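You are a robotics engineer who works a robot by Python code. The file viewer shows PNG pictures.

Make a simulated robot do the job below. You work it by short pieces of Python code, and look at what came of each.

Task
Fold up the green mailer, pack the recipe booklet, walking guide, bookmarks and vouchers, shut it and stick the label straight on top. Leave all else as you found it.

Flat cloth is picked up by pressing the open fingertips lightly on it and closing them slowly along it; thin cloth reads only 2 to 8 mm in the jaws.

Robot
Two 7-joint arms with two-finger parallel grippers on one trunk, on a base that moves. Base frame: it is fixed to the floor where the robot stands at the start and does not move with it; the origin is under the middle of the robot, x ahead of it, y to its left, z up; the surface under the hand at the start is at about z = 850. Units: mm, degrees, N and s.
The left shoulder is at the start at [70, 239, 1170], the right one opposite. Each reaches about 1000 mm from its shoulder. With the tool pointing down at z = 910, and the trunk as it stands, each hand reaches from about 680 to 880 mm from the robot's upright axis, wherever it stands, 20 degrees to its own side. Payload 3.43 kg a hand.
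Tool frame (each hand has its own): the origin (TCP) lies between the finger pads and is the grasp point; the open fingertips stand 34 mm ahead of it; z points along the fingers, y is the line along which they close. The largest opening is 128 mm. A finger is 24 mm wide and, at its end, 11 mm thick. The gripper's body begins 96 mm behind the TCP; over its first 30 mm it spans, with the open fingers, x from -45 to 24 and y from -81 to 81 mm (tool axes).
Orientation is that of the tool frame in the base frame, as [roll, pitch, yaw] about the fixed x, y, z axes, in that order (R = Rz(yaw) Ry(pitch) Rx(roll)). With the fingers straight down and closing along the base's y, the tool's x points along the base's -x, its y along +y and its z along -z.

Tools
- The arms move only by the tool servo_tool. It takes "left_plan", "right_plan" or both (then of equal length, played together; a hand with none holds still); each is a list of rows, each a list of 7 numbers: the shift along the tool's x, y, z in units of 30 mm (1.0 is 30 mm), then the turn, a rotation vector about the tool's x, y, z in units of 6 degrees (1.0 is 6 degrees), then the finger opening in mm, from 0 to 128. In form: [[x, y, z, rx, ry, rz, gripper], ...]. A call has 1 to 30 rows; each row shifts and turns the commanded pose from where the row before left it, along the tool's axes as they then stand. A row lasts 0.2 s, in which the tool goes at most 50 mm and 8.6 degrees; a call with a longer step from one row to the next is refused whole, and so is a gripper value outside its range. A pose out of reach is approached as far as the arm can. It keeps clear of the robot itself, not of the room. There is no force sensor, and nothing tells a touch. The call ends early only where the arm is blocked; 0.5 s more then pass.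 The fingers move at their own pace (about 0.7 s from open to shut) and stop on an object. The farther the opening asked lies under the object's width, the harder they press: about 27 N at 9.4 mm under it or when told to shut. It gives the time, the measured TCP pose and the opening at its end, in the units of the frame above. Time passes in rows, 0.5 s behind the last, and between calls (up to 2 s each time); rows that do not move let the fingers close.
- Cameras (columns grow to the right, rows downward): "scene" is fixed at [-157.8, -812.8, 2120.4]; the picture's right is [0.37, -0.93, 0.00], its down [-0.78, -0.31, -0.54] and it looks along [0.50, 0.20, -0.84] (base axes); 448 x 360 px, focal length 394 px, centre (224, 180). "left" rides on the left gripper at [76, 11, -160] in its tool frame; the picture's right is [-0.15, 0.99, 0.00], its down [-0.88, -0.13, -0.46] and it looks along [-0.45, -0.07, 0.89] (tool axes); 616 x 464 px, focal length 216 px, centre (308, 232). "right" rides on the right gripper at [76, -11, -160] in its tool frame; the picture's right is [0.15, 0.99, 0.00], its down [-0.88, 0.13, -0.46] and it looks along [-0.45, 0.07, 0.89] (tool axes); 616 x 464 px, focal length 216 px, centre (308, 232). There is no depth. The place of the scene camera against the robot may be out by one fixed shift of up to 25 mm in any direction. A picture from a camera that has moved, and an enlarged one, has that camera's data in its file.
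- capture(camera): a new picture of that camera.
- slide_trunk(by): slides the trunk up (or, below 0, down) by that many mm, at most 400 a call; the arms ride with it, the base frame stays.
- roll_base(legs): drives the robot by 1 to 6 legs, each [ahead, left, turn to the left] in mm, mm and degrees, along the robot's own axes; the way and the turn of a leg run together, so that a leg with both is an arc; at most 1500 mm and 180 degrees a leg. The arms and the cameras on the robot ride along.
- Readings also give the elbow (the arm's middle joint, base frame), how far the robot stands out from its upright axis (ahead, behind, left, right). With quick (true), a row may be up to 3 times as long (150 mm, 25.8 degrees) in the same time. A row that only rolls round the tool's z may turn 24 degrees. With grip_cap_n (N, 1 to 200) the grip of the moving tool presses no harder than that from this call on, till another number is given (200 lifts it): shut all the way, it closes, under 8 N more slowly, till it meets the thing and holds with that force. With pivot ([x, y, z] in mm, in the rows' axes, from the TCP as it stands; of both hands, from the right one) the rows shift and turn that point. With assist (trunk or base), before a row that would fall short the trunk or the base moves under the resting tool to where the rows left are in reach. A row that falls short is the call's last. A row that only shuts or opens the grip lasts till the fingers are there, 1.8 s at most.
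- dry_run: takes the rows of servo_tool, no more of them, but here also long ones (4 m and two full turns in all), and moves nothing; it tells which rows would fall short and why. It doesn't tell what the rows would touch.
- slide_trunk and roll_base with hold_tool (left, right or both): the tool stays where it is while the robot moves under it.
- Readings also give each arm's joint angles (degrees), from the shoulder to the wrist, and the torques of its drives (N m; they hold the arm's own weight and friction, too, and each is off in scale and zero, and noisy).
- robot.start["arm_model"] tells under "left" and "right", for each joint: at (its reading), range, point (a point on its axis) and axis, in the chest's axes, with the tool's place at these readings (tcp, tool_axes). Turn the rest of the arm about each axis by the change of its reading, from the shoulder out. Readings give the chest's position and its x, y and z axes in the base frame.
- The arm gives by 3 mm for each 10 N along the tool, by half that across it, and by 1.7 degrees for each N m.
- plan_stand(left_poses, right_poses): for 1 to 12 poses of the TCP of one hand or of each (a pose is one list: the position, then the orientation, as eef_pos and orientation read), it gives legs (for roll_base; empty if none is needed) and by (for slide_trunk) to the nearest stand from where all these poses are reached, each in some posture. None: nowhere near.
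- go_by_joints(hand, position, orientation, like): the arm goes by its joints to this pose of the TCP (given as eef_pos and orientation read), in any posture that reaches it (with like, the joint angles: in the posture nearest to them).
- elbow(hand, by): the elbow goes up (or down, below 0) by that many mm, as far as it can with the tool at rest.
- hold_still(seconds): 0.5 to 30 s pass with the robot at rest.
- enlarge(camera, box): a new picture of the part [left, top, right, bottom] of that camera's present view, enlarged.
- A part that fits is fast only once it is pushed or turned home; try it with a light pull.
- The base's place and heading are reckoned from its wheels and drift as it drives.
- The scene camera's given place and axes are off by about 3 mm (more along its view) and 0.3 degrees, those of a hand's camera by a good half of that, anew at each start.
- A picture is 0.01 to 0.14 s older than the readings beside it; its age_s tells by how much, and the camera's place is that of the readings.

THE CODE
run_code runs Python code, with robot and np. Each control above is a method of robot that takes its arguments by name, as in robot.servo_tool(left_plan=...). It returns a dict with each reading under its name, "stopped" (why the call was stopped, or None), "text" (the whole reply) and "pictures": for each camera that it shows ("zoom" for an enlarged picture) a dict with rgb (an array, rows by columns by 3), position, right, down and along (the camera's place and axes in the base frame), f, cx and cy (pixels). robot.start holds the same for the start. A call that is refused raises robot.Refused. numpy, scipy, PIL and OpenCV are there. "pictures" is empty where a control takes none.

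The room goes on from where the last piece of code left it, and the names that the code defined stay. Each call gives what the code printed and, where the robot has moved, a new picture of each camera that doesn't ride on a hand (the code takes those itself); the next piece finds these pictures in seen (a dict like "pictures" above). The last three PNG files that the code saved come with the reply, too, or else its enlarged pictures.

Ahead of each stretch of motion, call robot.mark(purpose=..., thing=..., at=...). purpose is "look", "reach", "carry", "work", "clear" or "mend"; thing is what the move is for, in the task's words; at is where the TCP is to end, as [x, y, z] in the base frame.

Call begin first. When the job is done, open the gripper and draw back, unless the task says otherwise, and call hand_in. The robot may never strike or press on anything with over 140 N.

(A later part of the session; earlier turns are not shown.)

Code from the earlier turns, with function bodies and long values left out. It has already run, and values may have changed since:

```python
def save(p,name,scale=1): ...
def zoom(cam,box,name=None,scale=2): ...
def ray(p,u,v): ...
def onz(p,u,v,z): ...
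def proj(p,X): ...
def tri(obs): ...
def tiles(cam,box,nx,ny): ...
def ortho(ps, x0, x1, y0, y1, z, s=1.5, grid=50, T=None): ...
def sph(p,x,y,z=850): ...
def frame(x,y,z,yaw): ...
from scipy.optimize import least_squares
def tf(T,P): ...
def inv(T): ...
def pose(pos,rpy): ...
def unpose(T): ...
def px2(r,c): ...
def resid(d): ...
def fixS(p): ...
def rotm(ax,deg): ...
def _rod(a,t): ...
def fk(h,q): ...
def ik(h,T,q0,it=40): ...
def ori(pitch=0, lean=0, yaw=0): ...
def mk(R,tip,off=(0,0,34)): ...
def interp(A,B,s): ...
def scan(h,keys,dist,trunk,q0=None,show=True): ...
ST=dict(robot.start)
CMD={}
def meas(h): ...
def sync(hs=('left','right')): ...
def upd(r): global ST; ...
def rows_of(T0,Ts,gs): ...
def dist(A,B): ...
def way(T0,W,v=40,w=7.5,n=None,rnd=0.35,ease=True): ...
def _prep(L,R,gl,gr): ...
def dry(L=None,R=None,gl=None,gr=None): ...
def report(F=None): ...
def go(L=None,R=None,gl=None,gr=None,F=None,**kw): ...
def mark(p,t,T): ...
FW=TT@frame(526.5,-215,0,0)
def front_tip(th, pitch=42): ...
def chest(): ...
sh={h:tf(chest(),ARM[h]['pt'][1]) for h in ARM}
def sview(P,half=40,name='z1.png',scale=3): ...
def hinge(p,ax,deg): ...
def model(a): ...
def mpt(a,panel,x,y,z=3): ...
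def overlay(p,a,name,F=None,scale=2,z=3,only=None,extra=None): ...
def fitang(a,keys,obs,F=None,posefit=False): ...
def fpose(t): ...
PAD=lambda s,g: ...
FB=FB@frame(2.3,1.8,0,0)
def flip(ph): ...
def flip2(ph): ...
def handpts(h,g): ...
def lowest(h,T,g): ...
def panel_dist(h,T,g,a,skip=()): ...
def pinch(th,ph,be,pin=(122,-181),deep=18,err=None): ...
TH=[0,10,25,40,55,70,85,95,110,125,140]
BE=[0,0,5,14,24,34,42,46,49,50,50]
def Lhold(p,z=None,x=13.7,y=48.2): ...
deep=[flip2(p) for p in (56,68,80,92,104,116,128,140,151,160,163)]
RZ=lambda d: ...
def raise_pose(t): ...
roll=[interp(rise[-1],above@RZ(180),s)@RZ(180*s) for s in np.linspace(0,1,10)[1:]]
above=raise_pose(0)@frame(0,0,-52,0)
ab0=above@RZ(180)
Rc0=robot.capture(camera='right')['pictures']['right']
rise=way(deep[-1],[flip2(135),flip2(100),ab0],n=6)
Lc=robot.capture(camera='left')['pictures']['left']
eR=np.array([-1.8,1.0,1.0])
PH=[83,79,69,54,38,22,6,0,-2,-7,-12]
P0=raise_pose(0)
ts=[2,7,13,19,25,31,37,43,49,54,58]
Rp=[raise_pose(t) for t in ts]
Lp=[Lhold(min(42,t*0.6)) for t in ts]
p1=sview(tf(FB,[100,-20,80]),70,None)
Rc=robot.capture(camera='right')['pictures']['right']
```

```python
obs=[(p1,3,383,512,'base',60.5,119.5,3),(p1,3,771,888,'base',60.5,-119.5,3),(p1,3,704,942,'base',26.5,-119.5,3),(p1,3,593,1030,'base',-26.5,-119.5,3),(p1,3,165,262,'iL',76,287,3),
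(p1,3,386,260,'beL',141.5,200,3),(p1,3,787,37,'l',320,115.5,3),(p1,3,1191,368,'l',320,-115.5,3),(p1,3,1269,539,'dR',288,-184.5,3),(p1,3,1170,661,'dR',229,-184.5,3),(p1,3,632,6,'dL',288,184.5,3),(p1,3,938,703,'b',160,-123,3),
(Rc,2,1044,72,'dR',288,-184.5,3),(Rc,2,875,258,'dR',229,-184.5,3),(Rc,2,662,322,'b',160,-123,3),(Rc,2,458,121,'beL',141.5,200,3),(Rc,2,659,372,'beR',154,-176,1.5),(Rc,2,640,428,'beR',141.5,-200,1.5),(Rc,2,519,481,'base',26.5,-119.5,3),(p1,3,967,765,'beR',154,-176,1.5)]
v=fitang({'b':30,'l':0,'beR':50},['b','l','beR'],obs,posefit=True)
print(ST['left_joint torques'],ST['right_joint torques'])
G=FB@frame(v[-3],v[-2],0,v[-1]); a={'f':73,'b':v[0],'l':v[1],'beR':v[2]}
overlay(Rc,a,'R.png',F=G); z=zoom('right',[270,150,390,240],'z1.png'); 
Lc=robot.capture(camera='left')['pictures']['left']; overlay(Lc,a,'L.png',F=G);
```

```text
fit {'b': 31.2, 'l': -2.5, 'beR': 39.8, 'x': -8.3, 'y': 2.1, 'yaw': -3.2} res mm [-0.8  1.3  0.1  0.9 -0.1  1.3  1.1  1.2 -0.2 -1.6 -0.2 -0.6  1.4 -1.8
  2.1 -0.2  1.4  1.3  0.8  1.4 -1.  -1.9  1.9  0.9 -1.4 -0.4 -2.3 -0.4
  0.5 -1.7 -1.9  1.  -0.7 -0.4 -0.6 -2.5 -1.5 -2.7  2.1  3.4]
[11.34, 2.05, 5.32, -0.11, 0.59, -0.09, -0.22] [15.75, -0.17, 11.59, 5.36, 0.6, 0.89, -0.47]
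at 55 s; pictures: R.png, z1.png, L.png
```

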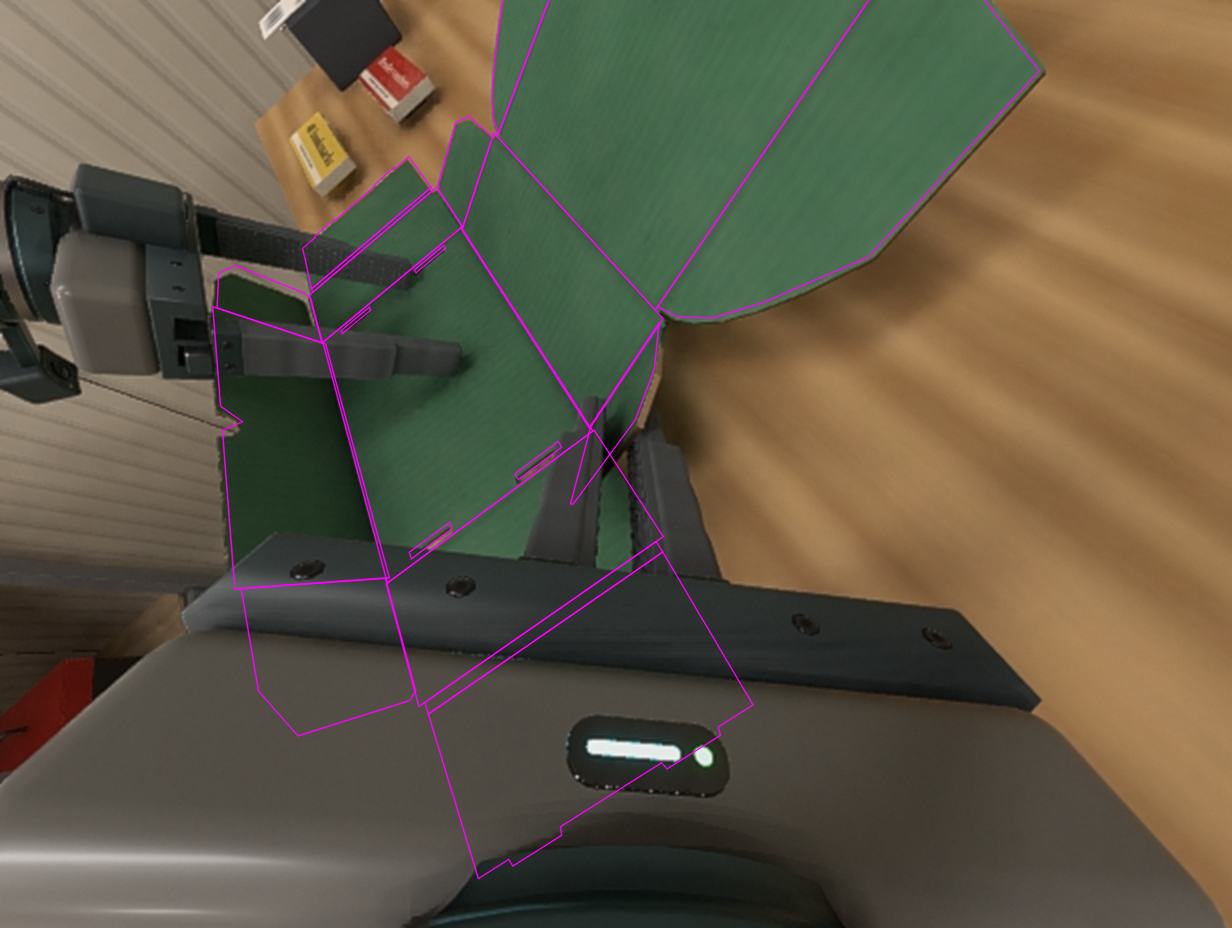

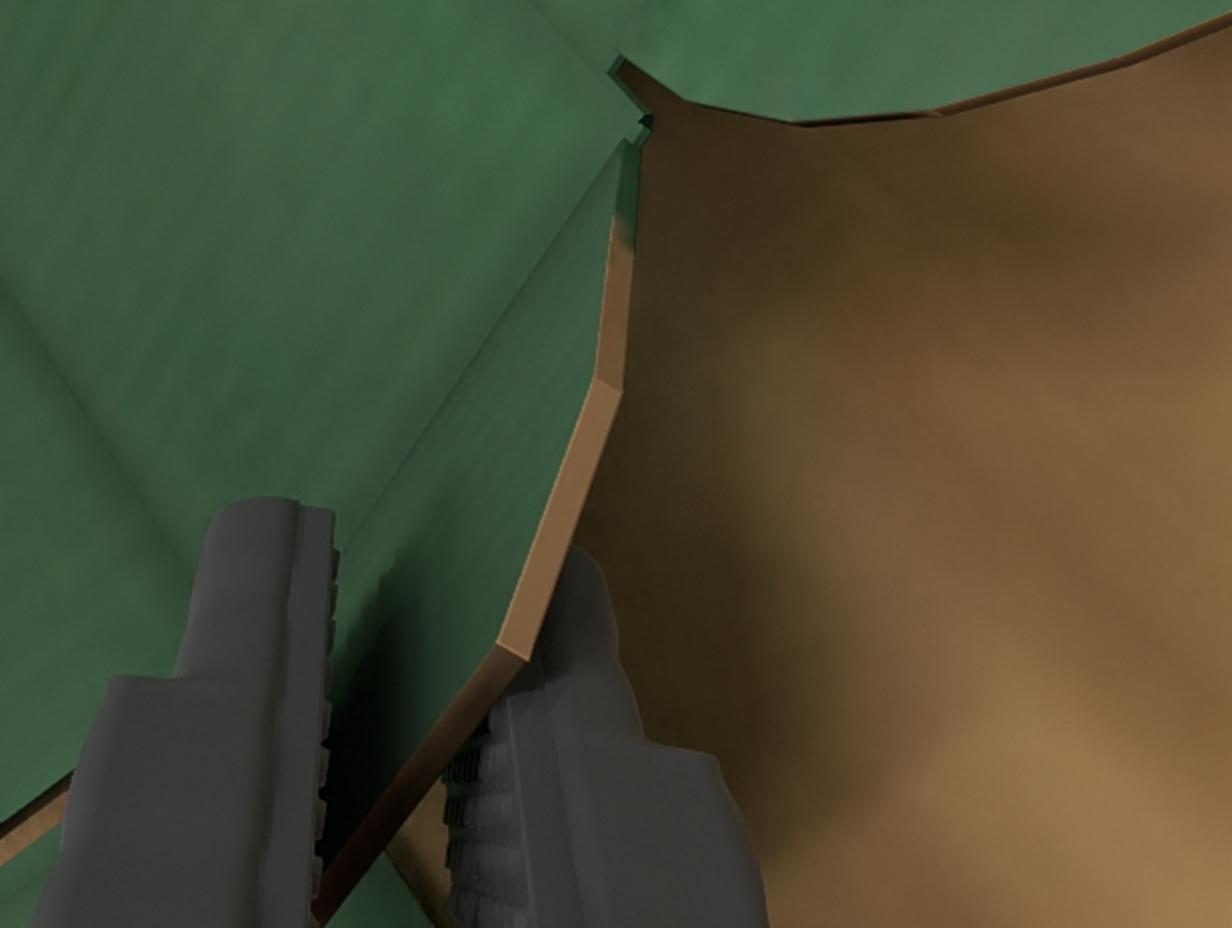

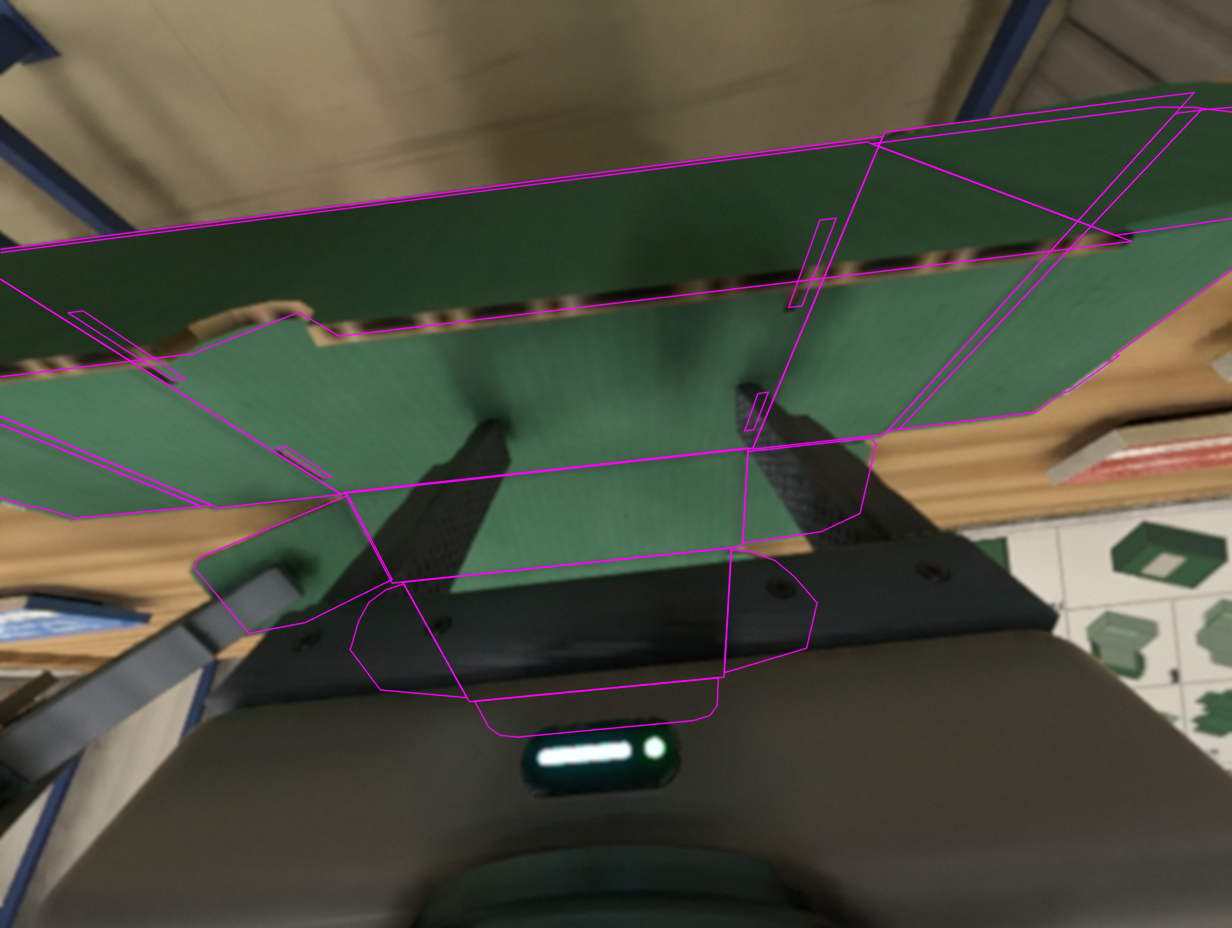

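```python
FB0=FB.copy(); FB=G.copy()
E=model(a)['beR'][0]; Q=inv(E)@inv(FB)@meas('right')
print('tip in ear',tf(Q,[0,0,34]).round(1),'z',Q[:3,2].round(2),'y',Q[:3,1].round(2),'x',Q[:3,0].round(2))
print(tf(Q,[[12,6,34],[-12,6,34],[12,-6,34],[-12,-6,34]]).round(1))
report(FB)
# where would wall and ear be if the ear lay flat between the pads
Mt=inv(FB)@meas('right')
def rr(v):
    Q=inv(model({'b':v[0],'beR':v[1]})['beR'][0])@Mt; return [tf(Q,[0,0,20])[2]-1.5,30*Q[2,2],30*Q[2,0]]
so=least_squares(rr,[50,35]); print(so.x,so.fun); Q=inv(model({'b':so.x[0],'beR':so.x[1]})['beR'][0])@Mt; print(tf(Q,[0,0,34]),np.degrees(np.arctan2(-Q[0,2],Q[1,2])))
```

```text
tip in ear [ 119.7 -166.5   -1. ] z [-0.17  0.98 -0.  ] y [ 0.38  0.06 -0.92] x [0.91 0.16 0.39]
[[ 1.329e+02 -1.642e+02 -1.900e+00]
 [ 1.111e+02 -1.681e+02 -1.120e+01]
 [ 1.283e+02 -1.650e+02  9.200e+00]
 [ 1.065e+02 -1.689e+02 -1.000e-01]]
left tip [27.6 47.7  9.6] err [-1.8 -0.   7.6] rot [ 0.  -0.3 -0.5] gap 110.1 q [80, 36, -92, 121, 44, -85, 87]
right tip [ 100.8 -158.    43.2] err [ 2.6 -3.   2.4] rot [ 0.9 -0.  -1.3] gap 11.9 q [81, 43, -90, 91, -67, 40, -6]
[50.06002787 26.08867478] [-2.13462152 -4.66818305  1.93329503]
[ 126.08818736 -159.90595762   -2.81310694] 21.93222770625893
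at 55 s; pictures: none, as the robot has not moved
```

```python
def pinch2(th,ph,be,tip=(120,-166.5),off=0,roll=0):
    E=model({'b':th,'beR':ph})['beR'][0]; b=np.radians(be)
    R=np.array([[-np.cos(b),-np.sin(b),0],[0,0,1],[-np.sin(b),np.cos(b),0]]).T
    T=E@mk(R,[tip[0],tip[1],1.5+off]); T[:3,3]-=eR
    return FB@T@RZ(180+roll)
seq=[(47,34),(53,33),(60,32),(67,31),(74,30),(81,29),(87,28)]
for t,ph in seq:
    T=pinch2(t,ph,11); print(t,lowest('right',T,3),int(np.linalg.norm(tf(T,[0,0,-236])-sh['right'])),tf(inv(FB)@T,[0,0,-236]).round())
def Lhold(p,z=-9): return FB0@mk(ori(p),[13.7,48.2,z],(12,0,34))
Rp=way(CMD['right'],[pinch2(47,34,11)],n=2)+[pinch2(t,ph,11) for t,ph in seq[1:]]
print(dist(CMD['right'],pinch2(47,34,11)))
deepR=[pinch2(70,25,18),pinch2(50,15,30,(128,-160)),pinch2(45,8,40,(134,-130)),pinch2(45,3,40,(132,-104))]+[pinch2(t,0 if t<120 else -3,40 if t<100 else 45,(132,-104)) for t in range(55,146,15)]
for T in deepR: print(lowest('right',T,12),end=' ')
r=dry(R=Rp+deepR)
```

```text
47 {'fing': 31, 'body': 57, 'cam': 174, 'wrist': 110} 565 [  19. -380.  184.]
53 {'fing': 31, 'body': 54, 'cam': 172, 'wrist': 101} 553 [   3. -383.  173.]
60 {'fing': 31, 'body': 51, 'cam': 168, 'wrist': 90} 541 [ -13. -386.  160.]
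67 {'fing': 30, 'body': 44, 'cam': 163, 'wrist': 78} 532 [ -27. -388.  145.]
74 {'fing': 30, 'body': 36, 'cam': 155, 'wrist': 61} 526 [ -40. -391.  129.]
81 {'fing': 28, 'body': 29, 'cam': 147, 'wrist': 45} 523 [ -50. -394.  112.]
87 {'fing': 27, 'body': 23, 'cam': 138, 'wrist': 31} 524 [ -56. -396.   97.]
(np.float64(11.739721637204791), np.float64(14.599338127131485))
{'fing': 28, 'body': 51, 'cam': 170, 'wrist': 89} {'fing': 26, 'body': 53, 'cam': 169, 'wrist': 111} {'fing': 22, 'body': 46, 'cam': 159, 'wrist': 108} {'fing': 18, 'body': 36, 'cam': 149, 'wrist': 93} {'fing': 25, 'body': 55, 'cam': 172, 'wrist': 110} {'fing': 34, 'body': 84, 'cam': 200, 'wrist': 139} {'fing': 40, 'body': 99, 'cam': 216, 'wrist': 149} {'fing': 39, 'body': 106, 'cam': 217, 'wrist': 165} {'fing': 32, 'body': 84, 'cam': 191, 'wrist': 146} {'fing': 22, 'body': 54, 'cam': 154, 'wrist': 117} {'fing': 12, 'body': 19, 'cam': 106, 'wrist': 77} DRY 19 right hand would fall short: row 12 (row 12: the arm is stretched; short by 10.0 mm and 2.0 degrees; another posture of the arm reaches the last pose; with assist the robot looks for a place from which the rows are in reach)
at 55 s; pictures: scene
```

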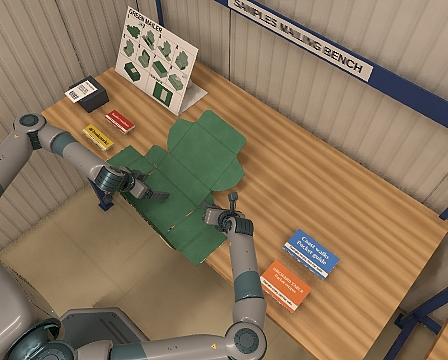

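```python
Rp=way(CMD['right'],[pinch2(47,34,11)],n=2)+[pinch2(47,34,11)]+[pinch2(t,ph,11) for t,ph in [(52,33),(58,32),(65,31),(72,30),(78,29),(83,28)]]
Lp=way(CMD['left'],[Lhold(41)],n=2)
mark('work','green mailer back wall',Rp[-1])
r=go(R=Rp,L=Lp,gr=0,grip_cap_n=200)
a={'f':73,'b':82,'beR':28}
p1=sview(tf(FB,[60,-20,110]),75,None); overlay(p1,a,'z1.png',scale=3);
Rc=robot.capture(camera='right')['pictures']['right']; overlay(Rc,a,'R.png');
print(ST['left_joint torques'],ST['right_joint torques'])
```

```text
left tip [26.8 49.3 10.3] err [-2.2  1.7 11. ] rot [ 0.1 -1.2 -0.6] gap 109.4 q [78, 36, -93, 124, 34, -86, 90]
right tip [  67.1 -162.1   40.6] err [-1.2  0.3 -0.4] rot [ 0.4  0.  -0.2] gap 2.6 q [55, 52, -74, 105, -72, 11, -36]
[6.87, 3.28, 1.74, -1.73, 1.89, -0.42, -0.05] [13.97, 5.67, 14.45, 6.49, 0.01, -0.51, -0.32]
at 58 s; pictures: scene, z1.png, R.png
```

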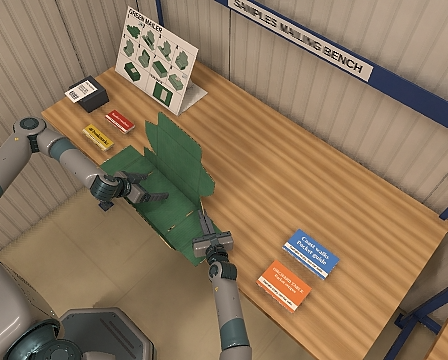

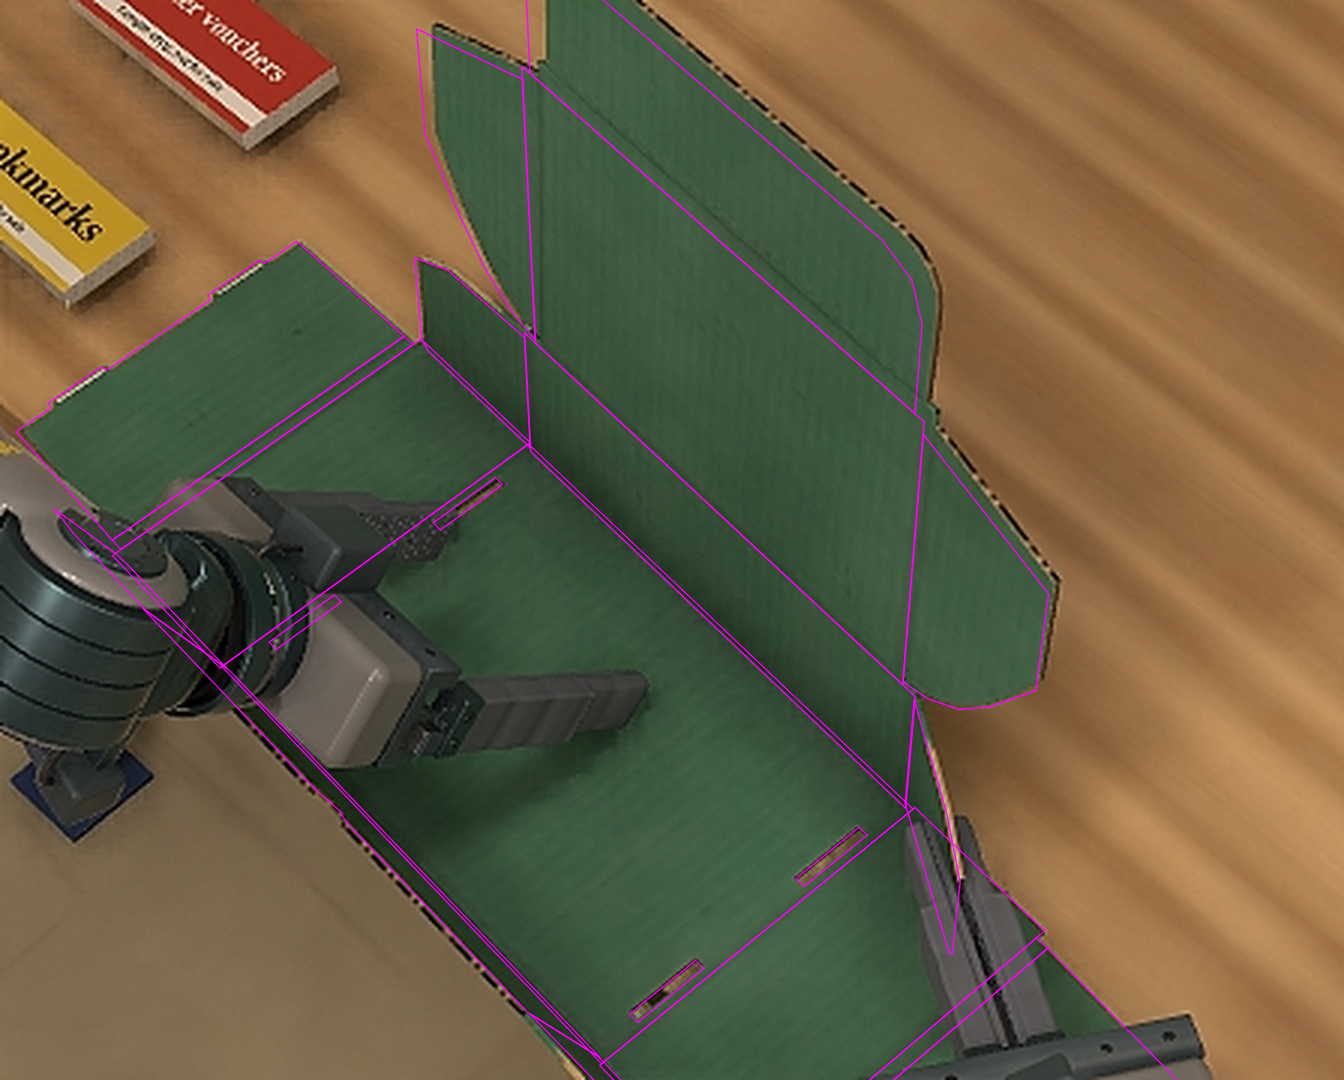

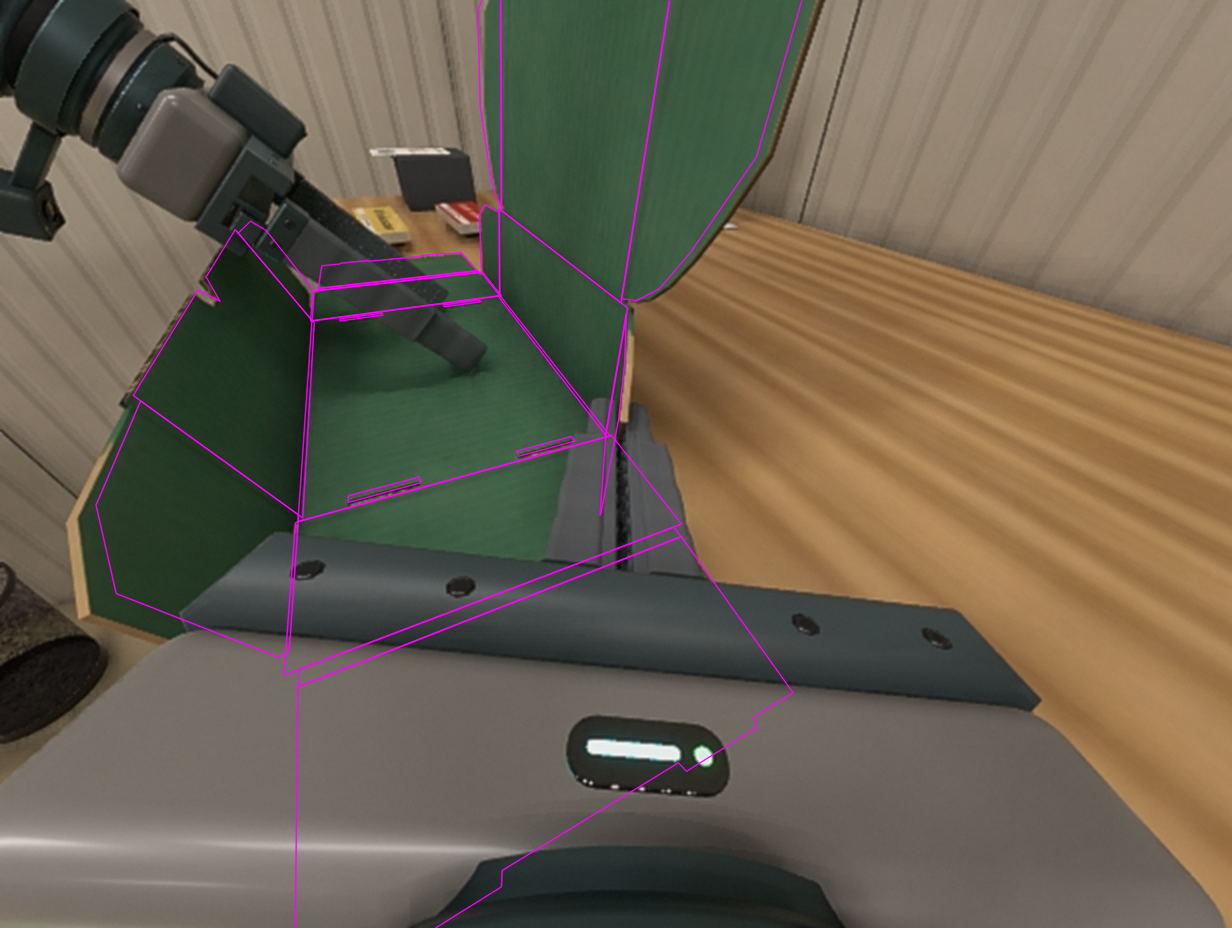

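```python
TIP=(131,-104)
down=[pinch2(t,ph,11) for t,ph in [(78,28),(71,28),(63,28),(55,28),(48,28),(45,27)]]
slide=way(down[-1],[pinch2(44,18,24,(126,-158)),pinch2(44,8,31,(132,-132)),pinch2(45,2,32,TIP)],v=14,w=7,rnd=0.4)
def over(t):
    T=pinch2(t,np.interp(t,[45,60,115,140],[2,0,0,-4]),32,TIP)
    return T
for t in (45,60,80,100,120,130,138): print(t,lowest('right',over(t),3))
for T in slide: print(lowest('right',T,14)['body'],end=' ')
r=dry(R=down[1::2]+slide+[over(t) for t in range(50,139,8)])
```

```text
45 {'fing': 20, 'body': 23, 'cam': 136, 'wrist': 70}
60 {'fing': 29, 'body': 50, 'cam': 168, 'wrist': 95}
80 {'fing': 37, 'body': 75, 'cam': 195, 'wrist': 117}
100 {'fing': 37, 'body': 75, 'cam': 191, 'wrist': 117}
120 {'fing': 29, 'body': 51, 'cam': 158, 'wrist': 96}
130 {'fing': 23, 'body': 33, 'cam': 135, 'wrist': 81}
138 {'fing': 18, 'body': 19, 'cam': 115, 'wrist': 68}
41 41 40 36 32 28 24 23 DRY 23 every row is in reach
at 58 s; pictures: scene
```

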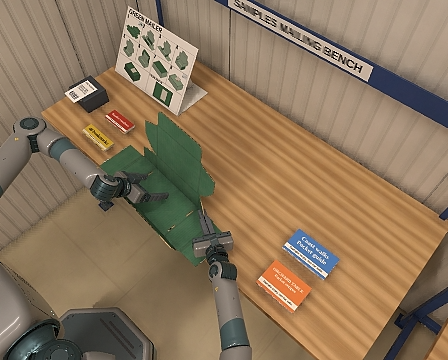

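```python
mark('reach','green mailer back wall',slide[-1])
Rp=down+[down[-1]]+slide
r=go(R=Rp,gr=[0]*4+[6,14])
a={'f':73,'b':44,'beR':3}
p1=sview(tf(FB,[90,-40,70]),65,None); overlay(p1,a,'z1.png',scale=3);
Rc=robot.capture(camera='right')['pictures']['right']; overlay(Rc,a,'R.png');
```

```text
left tip [27.9 53.8 11.9] err [-1.1  5.6 12.6] rot [ 0.2 -1.2  1.1] gap 109.5 q [78, 36, -93, 124, 34, -88, 92]
right tip [ 123.6 -115.6   34.3] err [  4.  -10.7  -0. ] rot [-0.5 -0.2 -1.1] gap 17.0 q [74, 14, -74, 27, -42, 92, -50]
at 61 s; pictures: scene, z1.png, R.png
```

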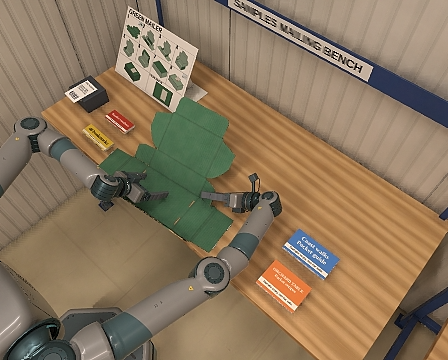

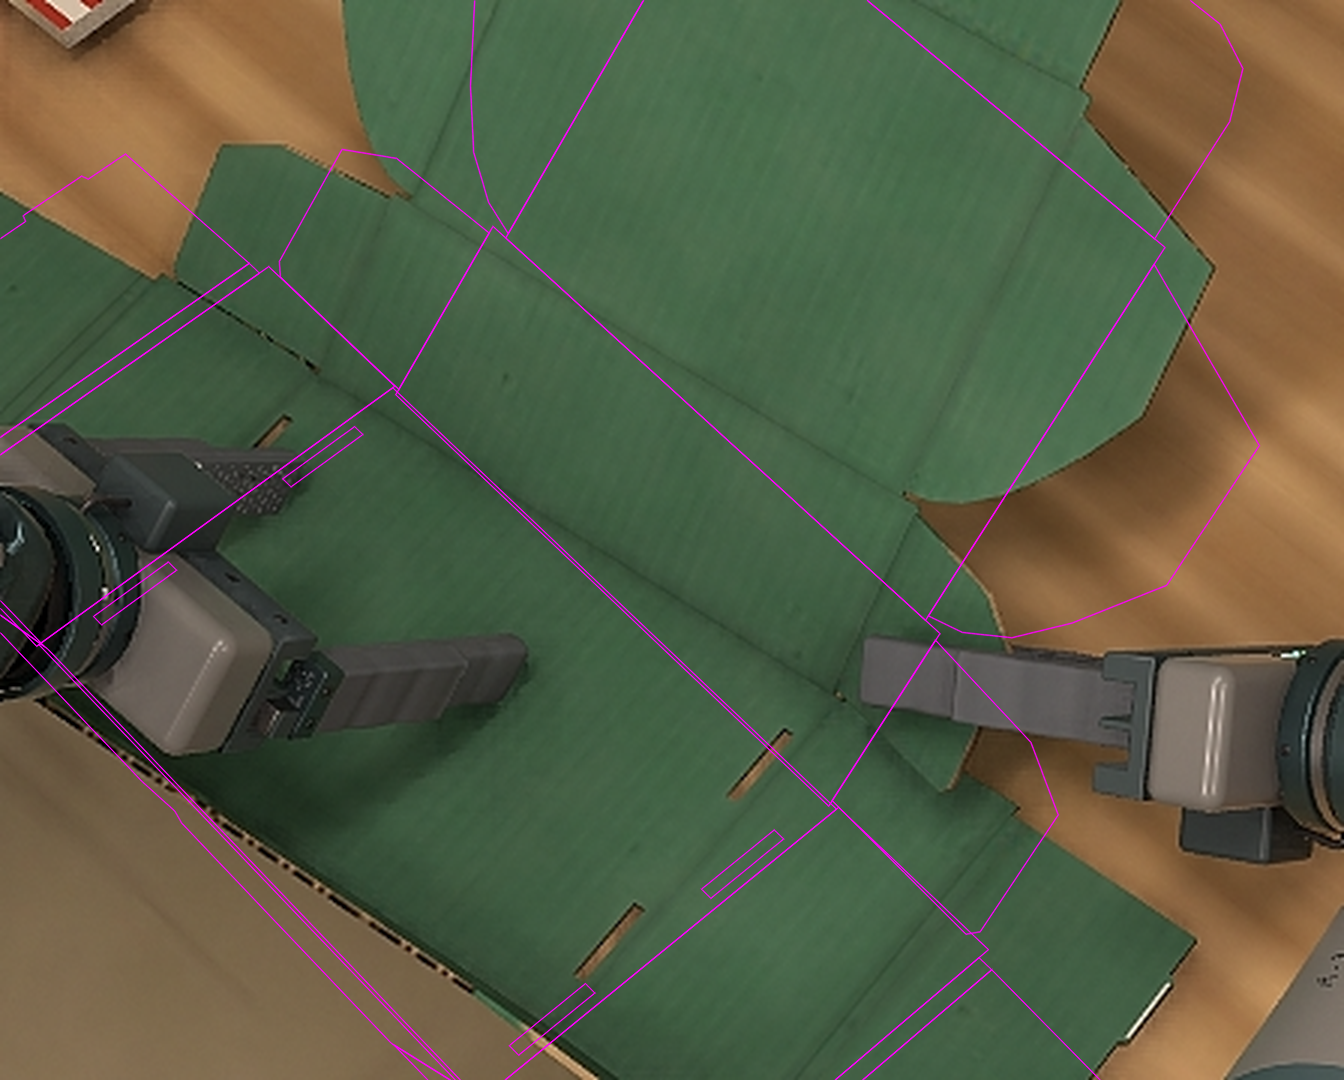

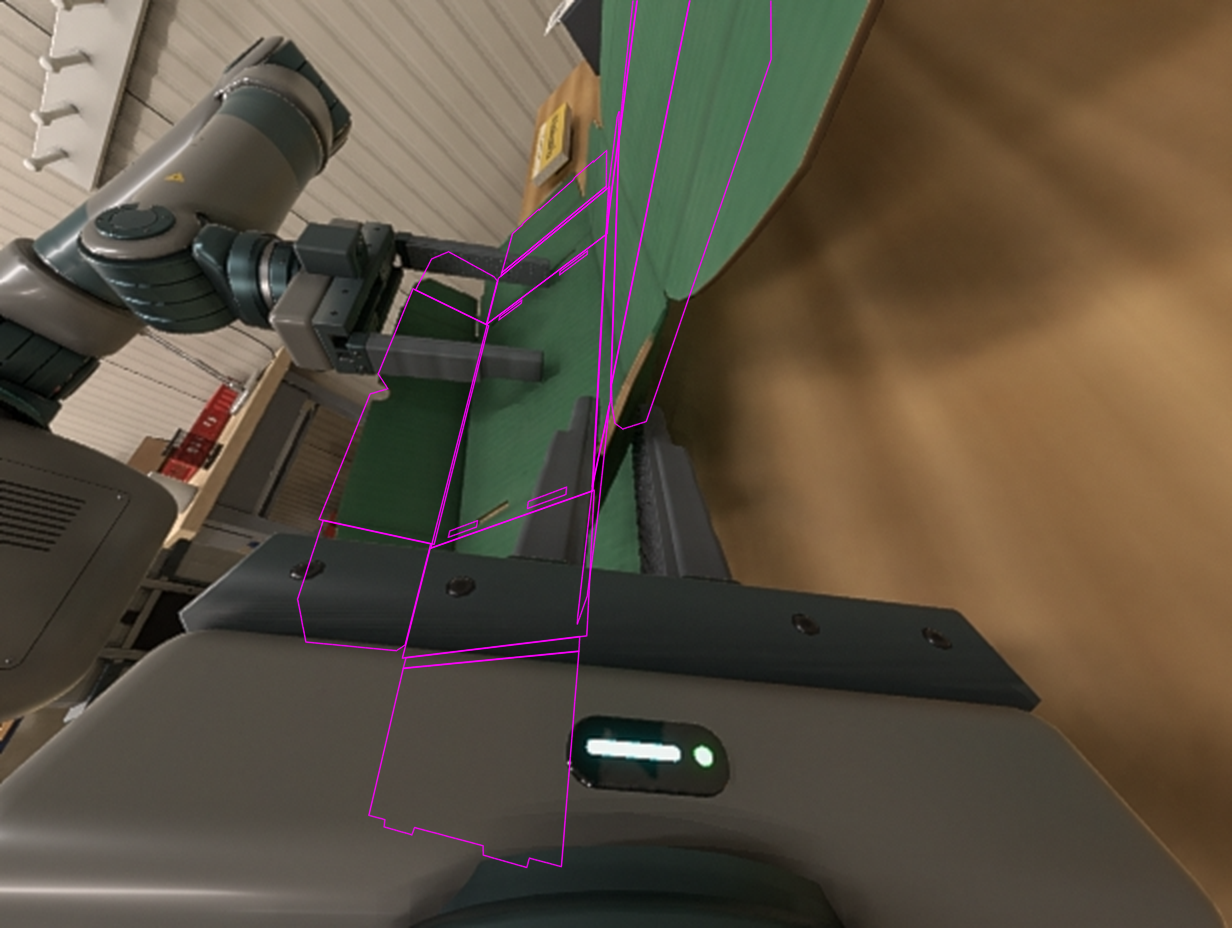

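```python
obs=[(p1,3,289,420,'base',60.5,119.5,3),(p1,3,788,733,'base',60.5,-119.5,3),(p1,3,731,797,'base',26.5,-119.5,3),(p1,3,639,907,'base',-26.5,-119.5,3),(p1,3,580,975,'base',-60.5,-119.5,3),(p1,3,1196,941,'iR',76,-287,3),(p1,3,160,275,'sL',83,204,3),
(p1,3,220,146,'beL',141.5,200,3),(p1,3,1091,97,'l',320,-115.5,3),(p1,3,1214,268,'dR',288,-184.5,3),(p1,3,1142,415,'dR',229,-184.5,3),(p1,3,918,505,'b',160,-123,3),
(Rc,2,805,165,'dR',229,-184.5,1.5),(Rc,2,668,305,'b',160,-123,1.5),(Rc,2,648,342,'beR',154,-176,1.5),(Rc,2,628,385,'beR',141.5,-200,1.5),(p1,3,987,590,'beR',154,-176,1.5),(p1,3,955,780,'beR',89,-200.5,1.5)]
v=fitang({'b':44,'l':0,'beR':30},['b','l','beR'],obs,posefit=True)
G=FB@frame(v[-3],v[-2],0,v[-1]); a={'f':73,'b':v[0],'l':v[1],'beR':v[2]}
overlay(Rc,a,'R.png',F=G); overlay(p1,a,'z1.png',scale=3,F=G)
print(unpose(inv(FW)@G)); report(G)
Q=inv(model(a)['beR'][0])@inv(G)@meas('right'); print('tip in ear',tf(Q,[0,0,34]).round(1),'z',Q[:3,2].round(2),'y',Q[:3,1].round(2),'x',Q[:3,0].round(2))
print(ST['left_joint torques'],ST['right_joint torques'])
z=zoom('right',[260,130,400,290],'z2.png');
```

```text
fit {'b': 37.7, 'l': 8.3, 'beR': 31.3, 'x': 8.1, 'y': 15.9, 'yaw': 11.6} res mm [-3.  -1.5 -0.3 -1.7 -0.4 -0.2 -0.4 -0.4 -1.   1.   0.8 -2.7 -2.8 -0.5
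  0.5 -0.6 -2.8 -1.7 -1.  -1.1  0.3  0.   2.4 -0.7  3.3 -0.1  8.8 -3.9
 -1.5  8.6 -5.9 14.5  2.3 -3.8 -3.2 -2.6]
([2.9527509466462334, 97.62008567816201, 0.0], [0.0, 0.0, 7.773396914136261])
left tip [27.  33.2 11.9] err [ 0.   5.7 12.6] rot [-0.1 -1.2  1.1] gap 109.5 q [78, 36, -93, 124, 34, -88, 92]
right tip [  86.8 -151.9   34.3] err [  1.8 -11.2  -0. ] rot [-0.6 -0.1 -1.1] gap 17.0 q [74, 14, -74, 27, -42, 92, -50]
tip in ear [ 105.9 -159.7    6.2] z [-0.37  0.89  0.28] y [ 0.11  0.34 -0.93] x [0.92 0.32 0.22]
[6.12, -3.25, 1.92, 1.11, 2.32, 2.37, -0.78] [21.79, -9.74, 8.61, 10.74, 4.27, 0.57, -0.31]
at 61 s; pictures: R.png, z1.png, z2.png
```

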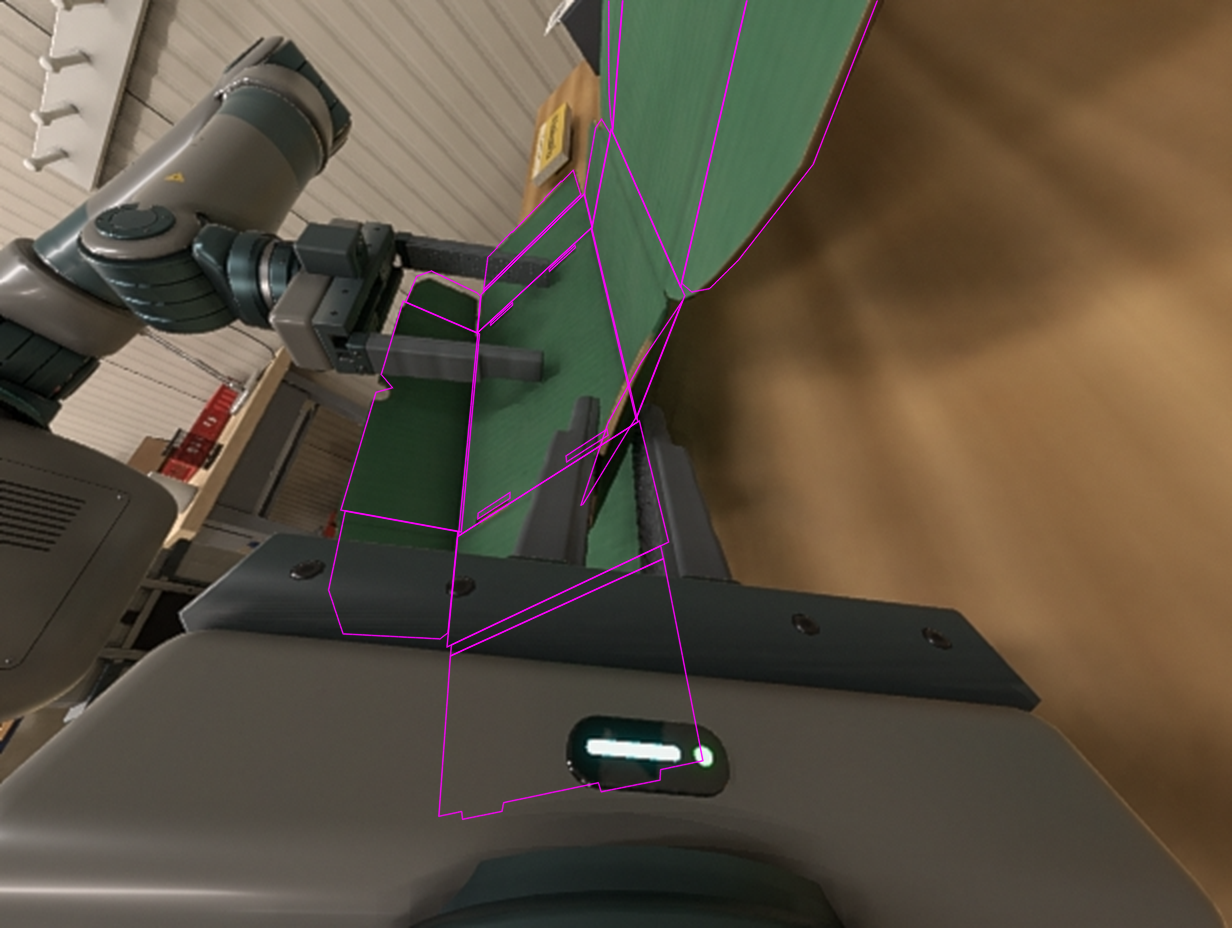

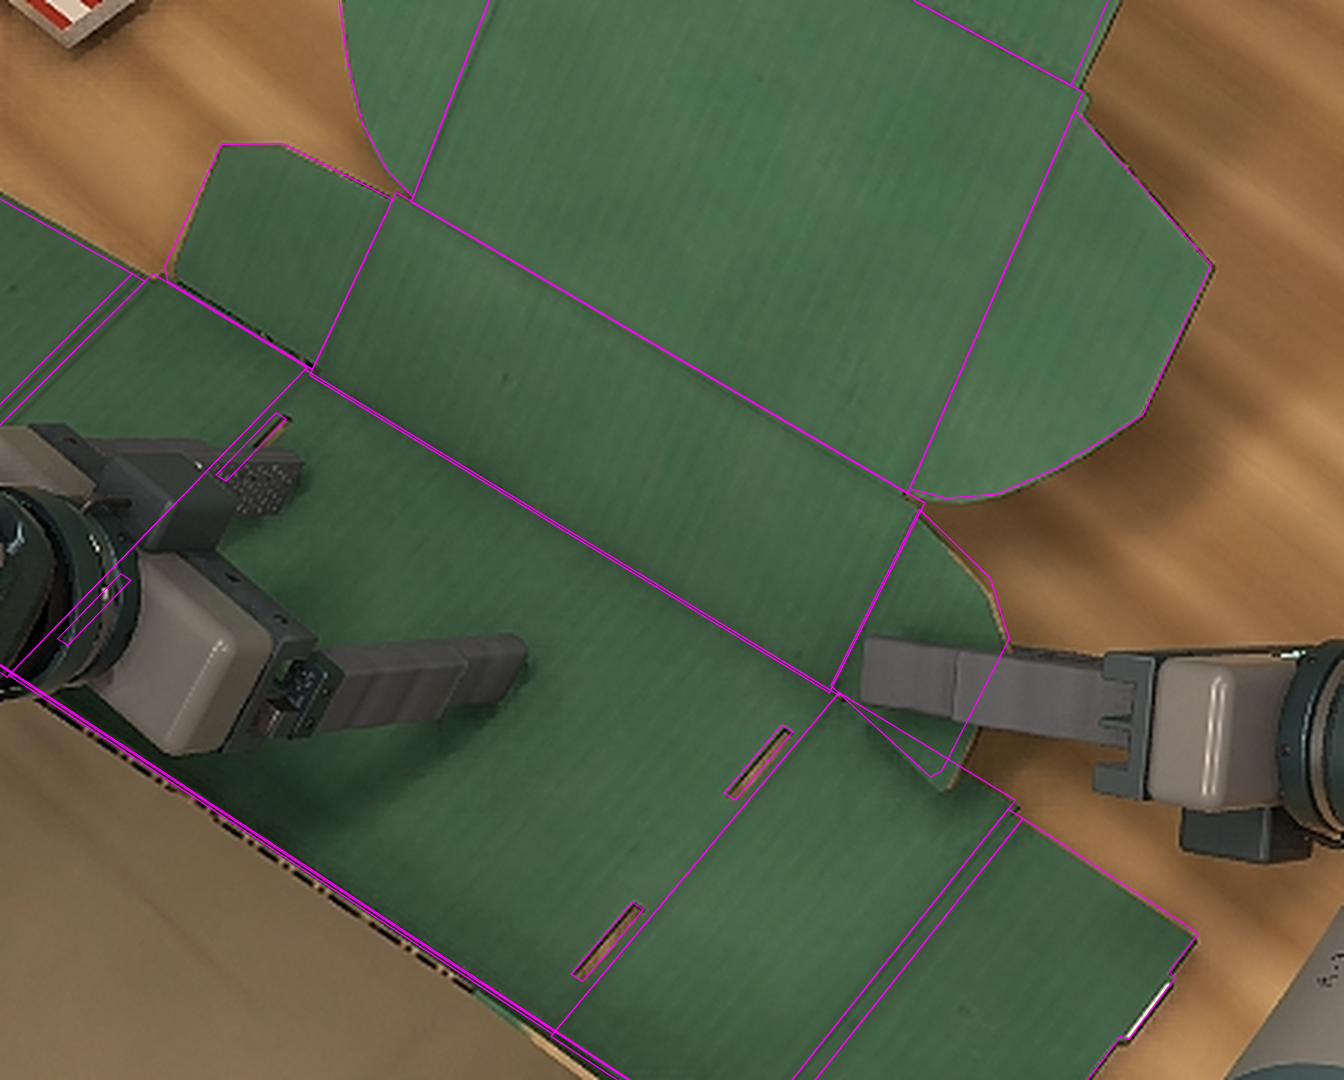

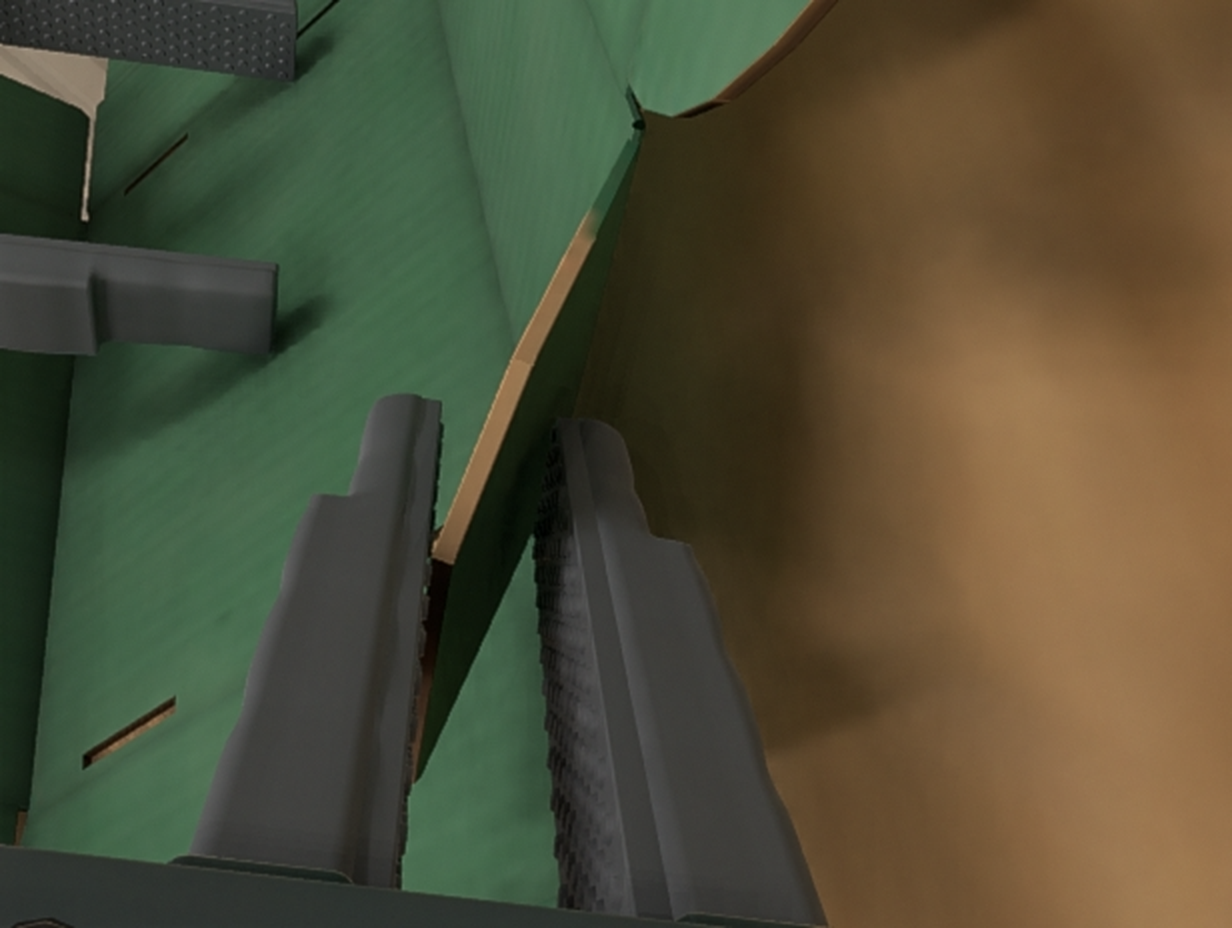

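```python
FB=G.copy()
M=meas('right'); M0=M.copy(); M0[:3,3]-=FB[:3,:3]@eR
preg=pinch2(42,76,38,(117,-148))@frame(0,0,-78,0)
W=[M0@frame(0,0,-3,0),pinch2(42,38,26,(116,-178)),pinch2(42,55,32,(140,-198)),preg]
Rp=[W[0]]+way(W[0],W[1:],v=30,w=7.5,rnd=0.4)
gs=list(np.interp(range(len(Rp)),[0,2,5],[26,36,48]))
for T,g in zip(Rp,gs): print(lowest('right',T,g)['fing'],lowest('right',T,g)['body'],panel_dist('right',T,g,{'b':42,'f':73},('beR',)),end='|')
dry(R=Rp,gr=gs)
mark('mend','green mailer back ear',preg)
r=go(R=Rp,gr=gs)
a={'f':73,'b':42,'beR':70}
p1=sview(tf(FB,[60,0,70]),75,None); overlay(p1,a,'z1.png',scale=3);
Rc=robot.capture(camera='right')['pictures']['right']; overlay(Rc,a,'R.png');
Lc=robot.capture(camera='left')['pictures']['left']; overlay(Lc,a,'L.png');
```

```text
12 24 {}|13 32 {}|15 48 {}|19 65 {}|24 83 {}|33 104 {}|49 131 {}|65 157 {}|79 181 {}|92 202 {}|106 223 {}|111 231 {}|DRY 12 every row is in reach
left tip [27.1 33.3 11.9] err [ 0.1  5.7 12.6] rot [-0.1 -1.2  1.1] gap 109.5 q [79, 36, -94, 124, 34, -87, 92]
right tip [  86.8 -142.8  121.5] err [-2.6  2.1  3.1] rot [ 0.  -0.   0.1] gap 48.0 q [103, 15, -104, 66, -68, 76, 31]
at 64 s; pictures: scene, z1.png, R.png, L.png
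```

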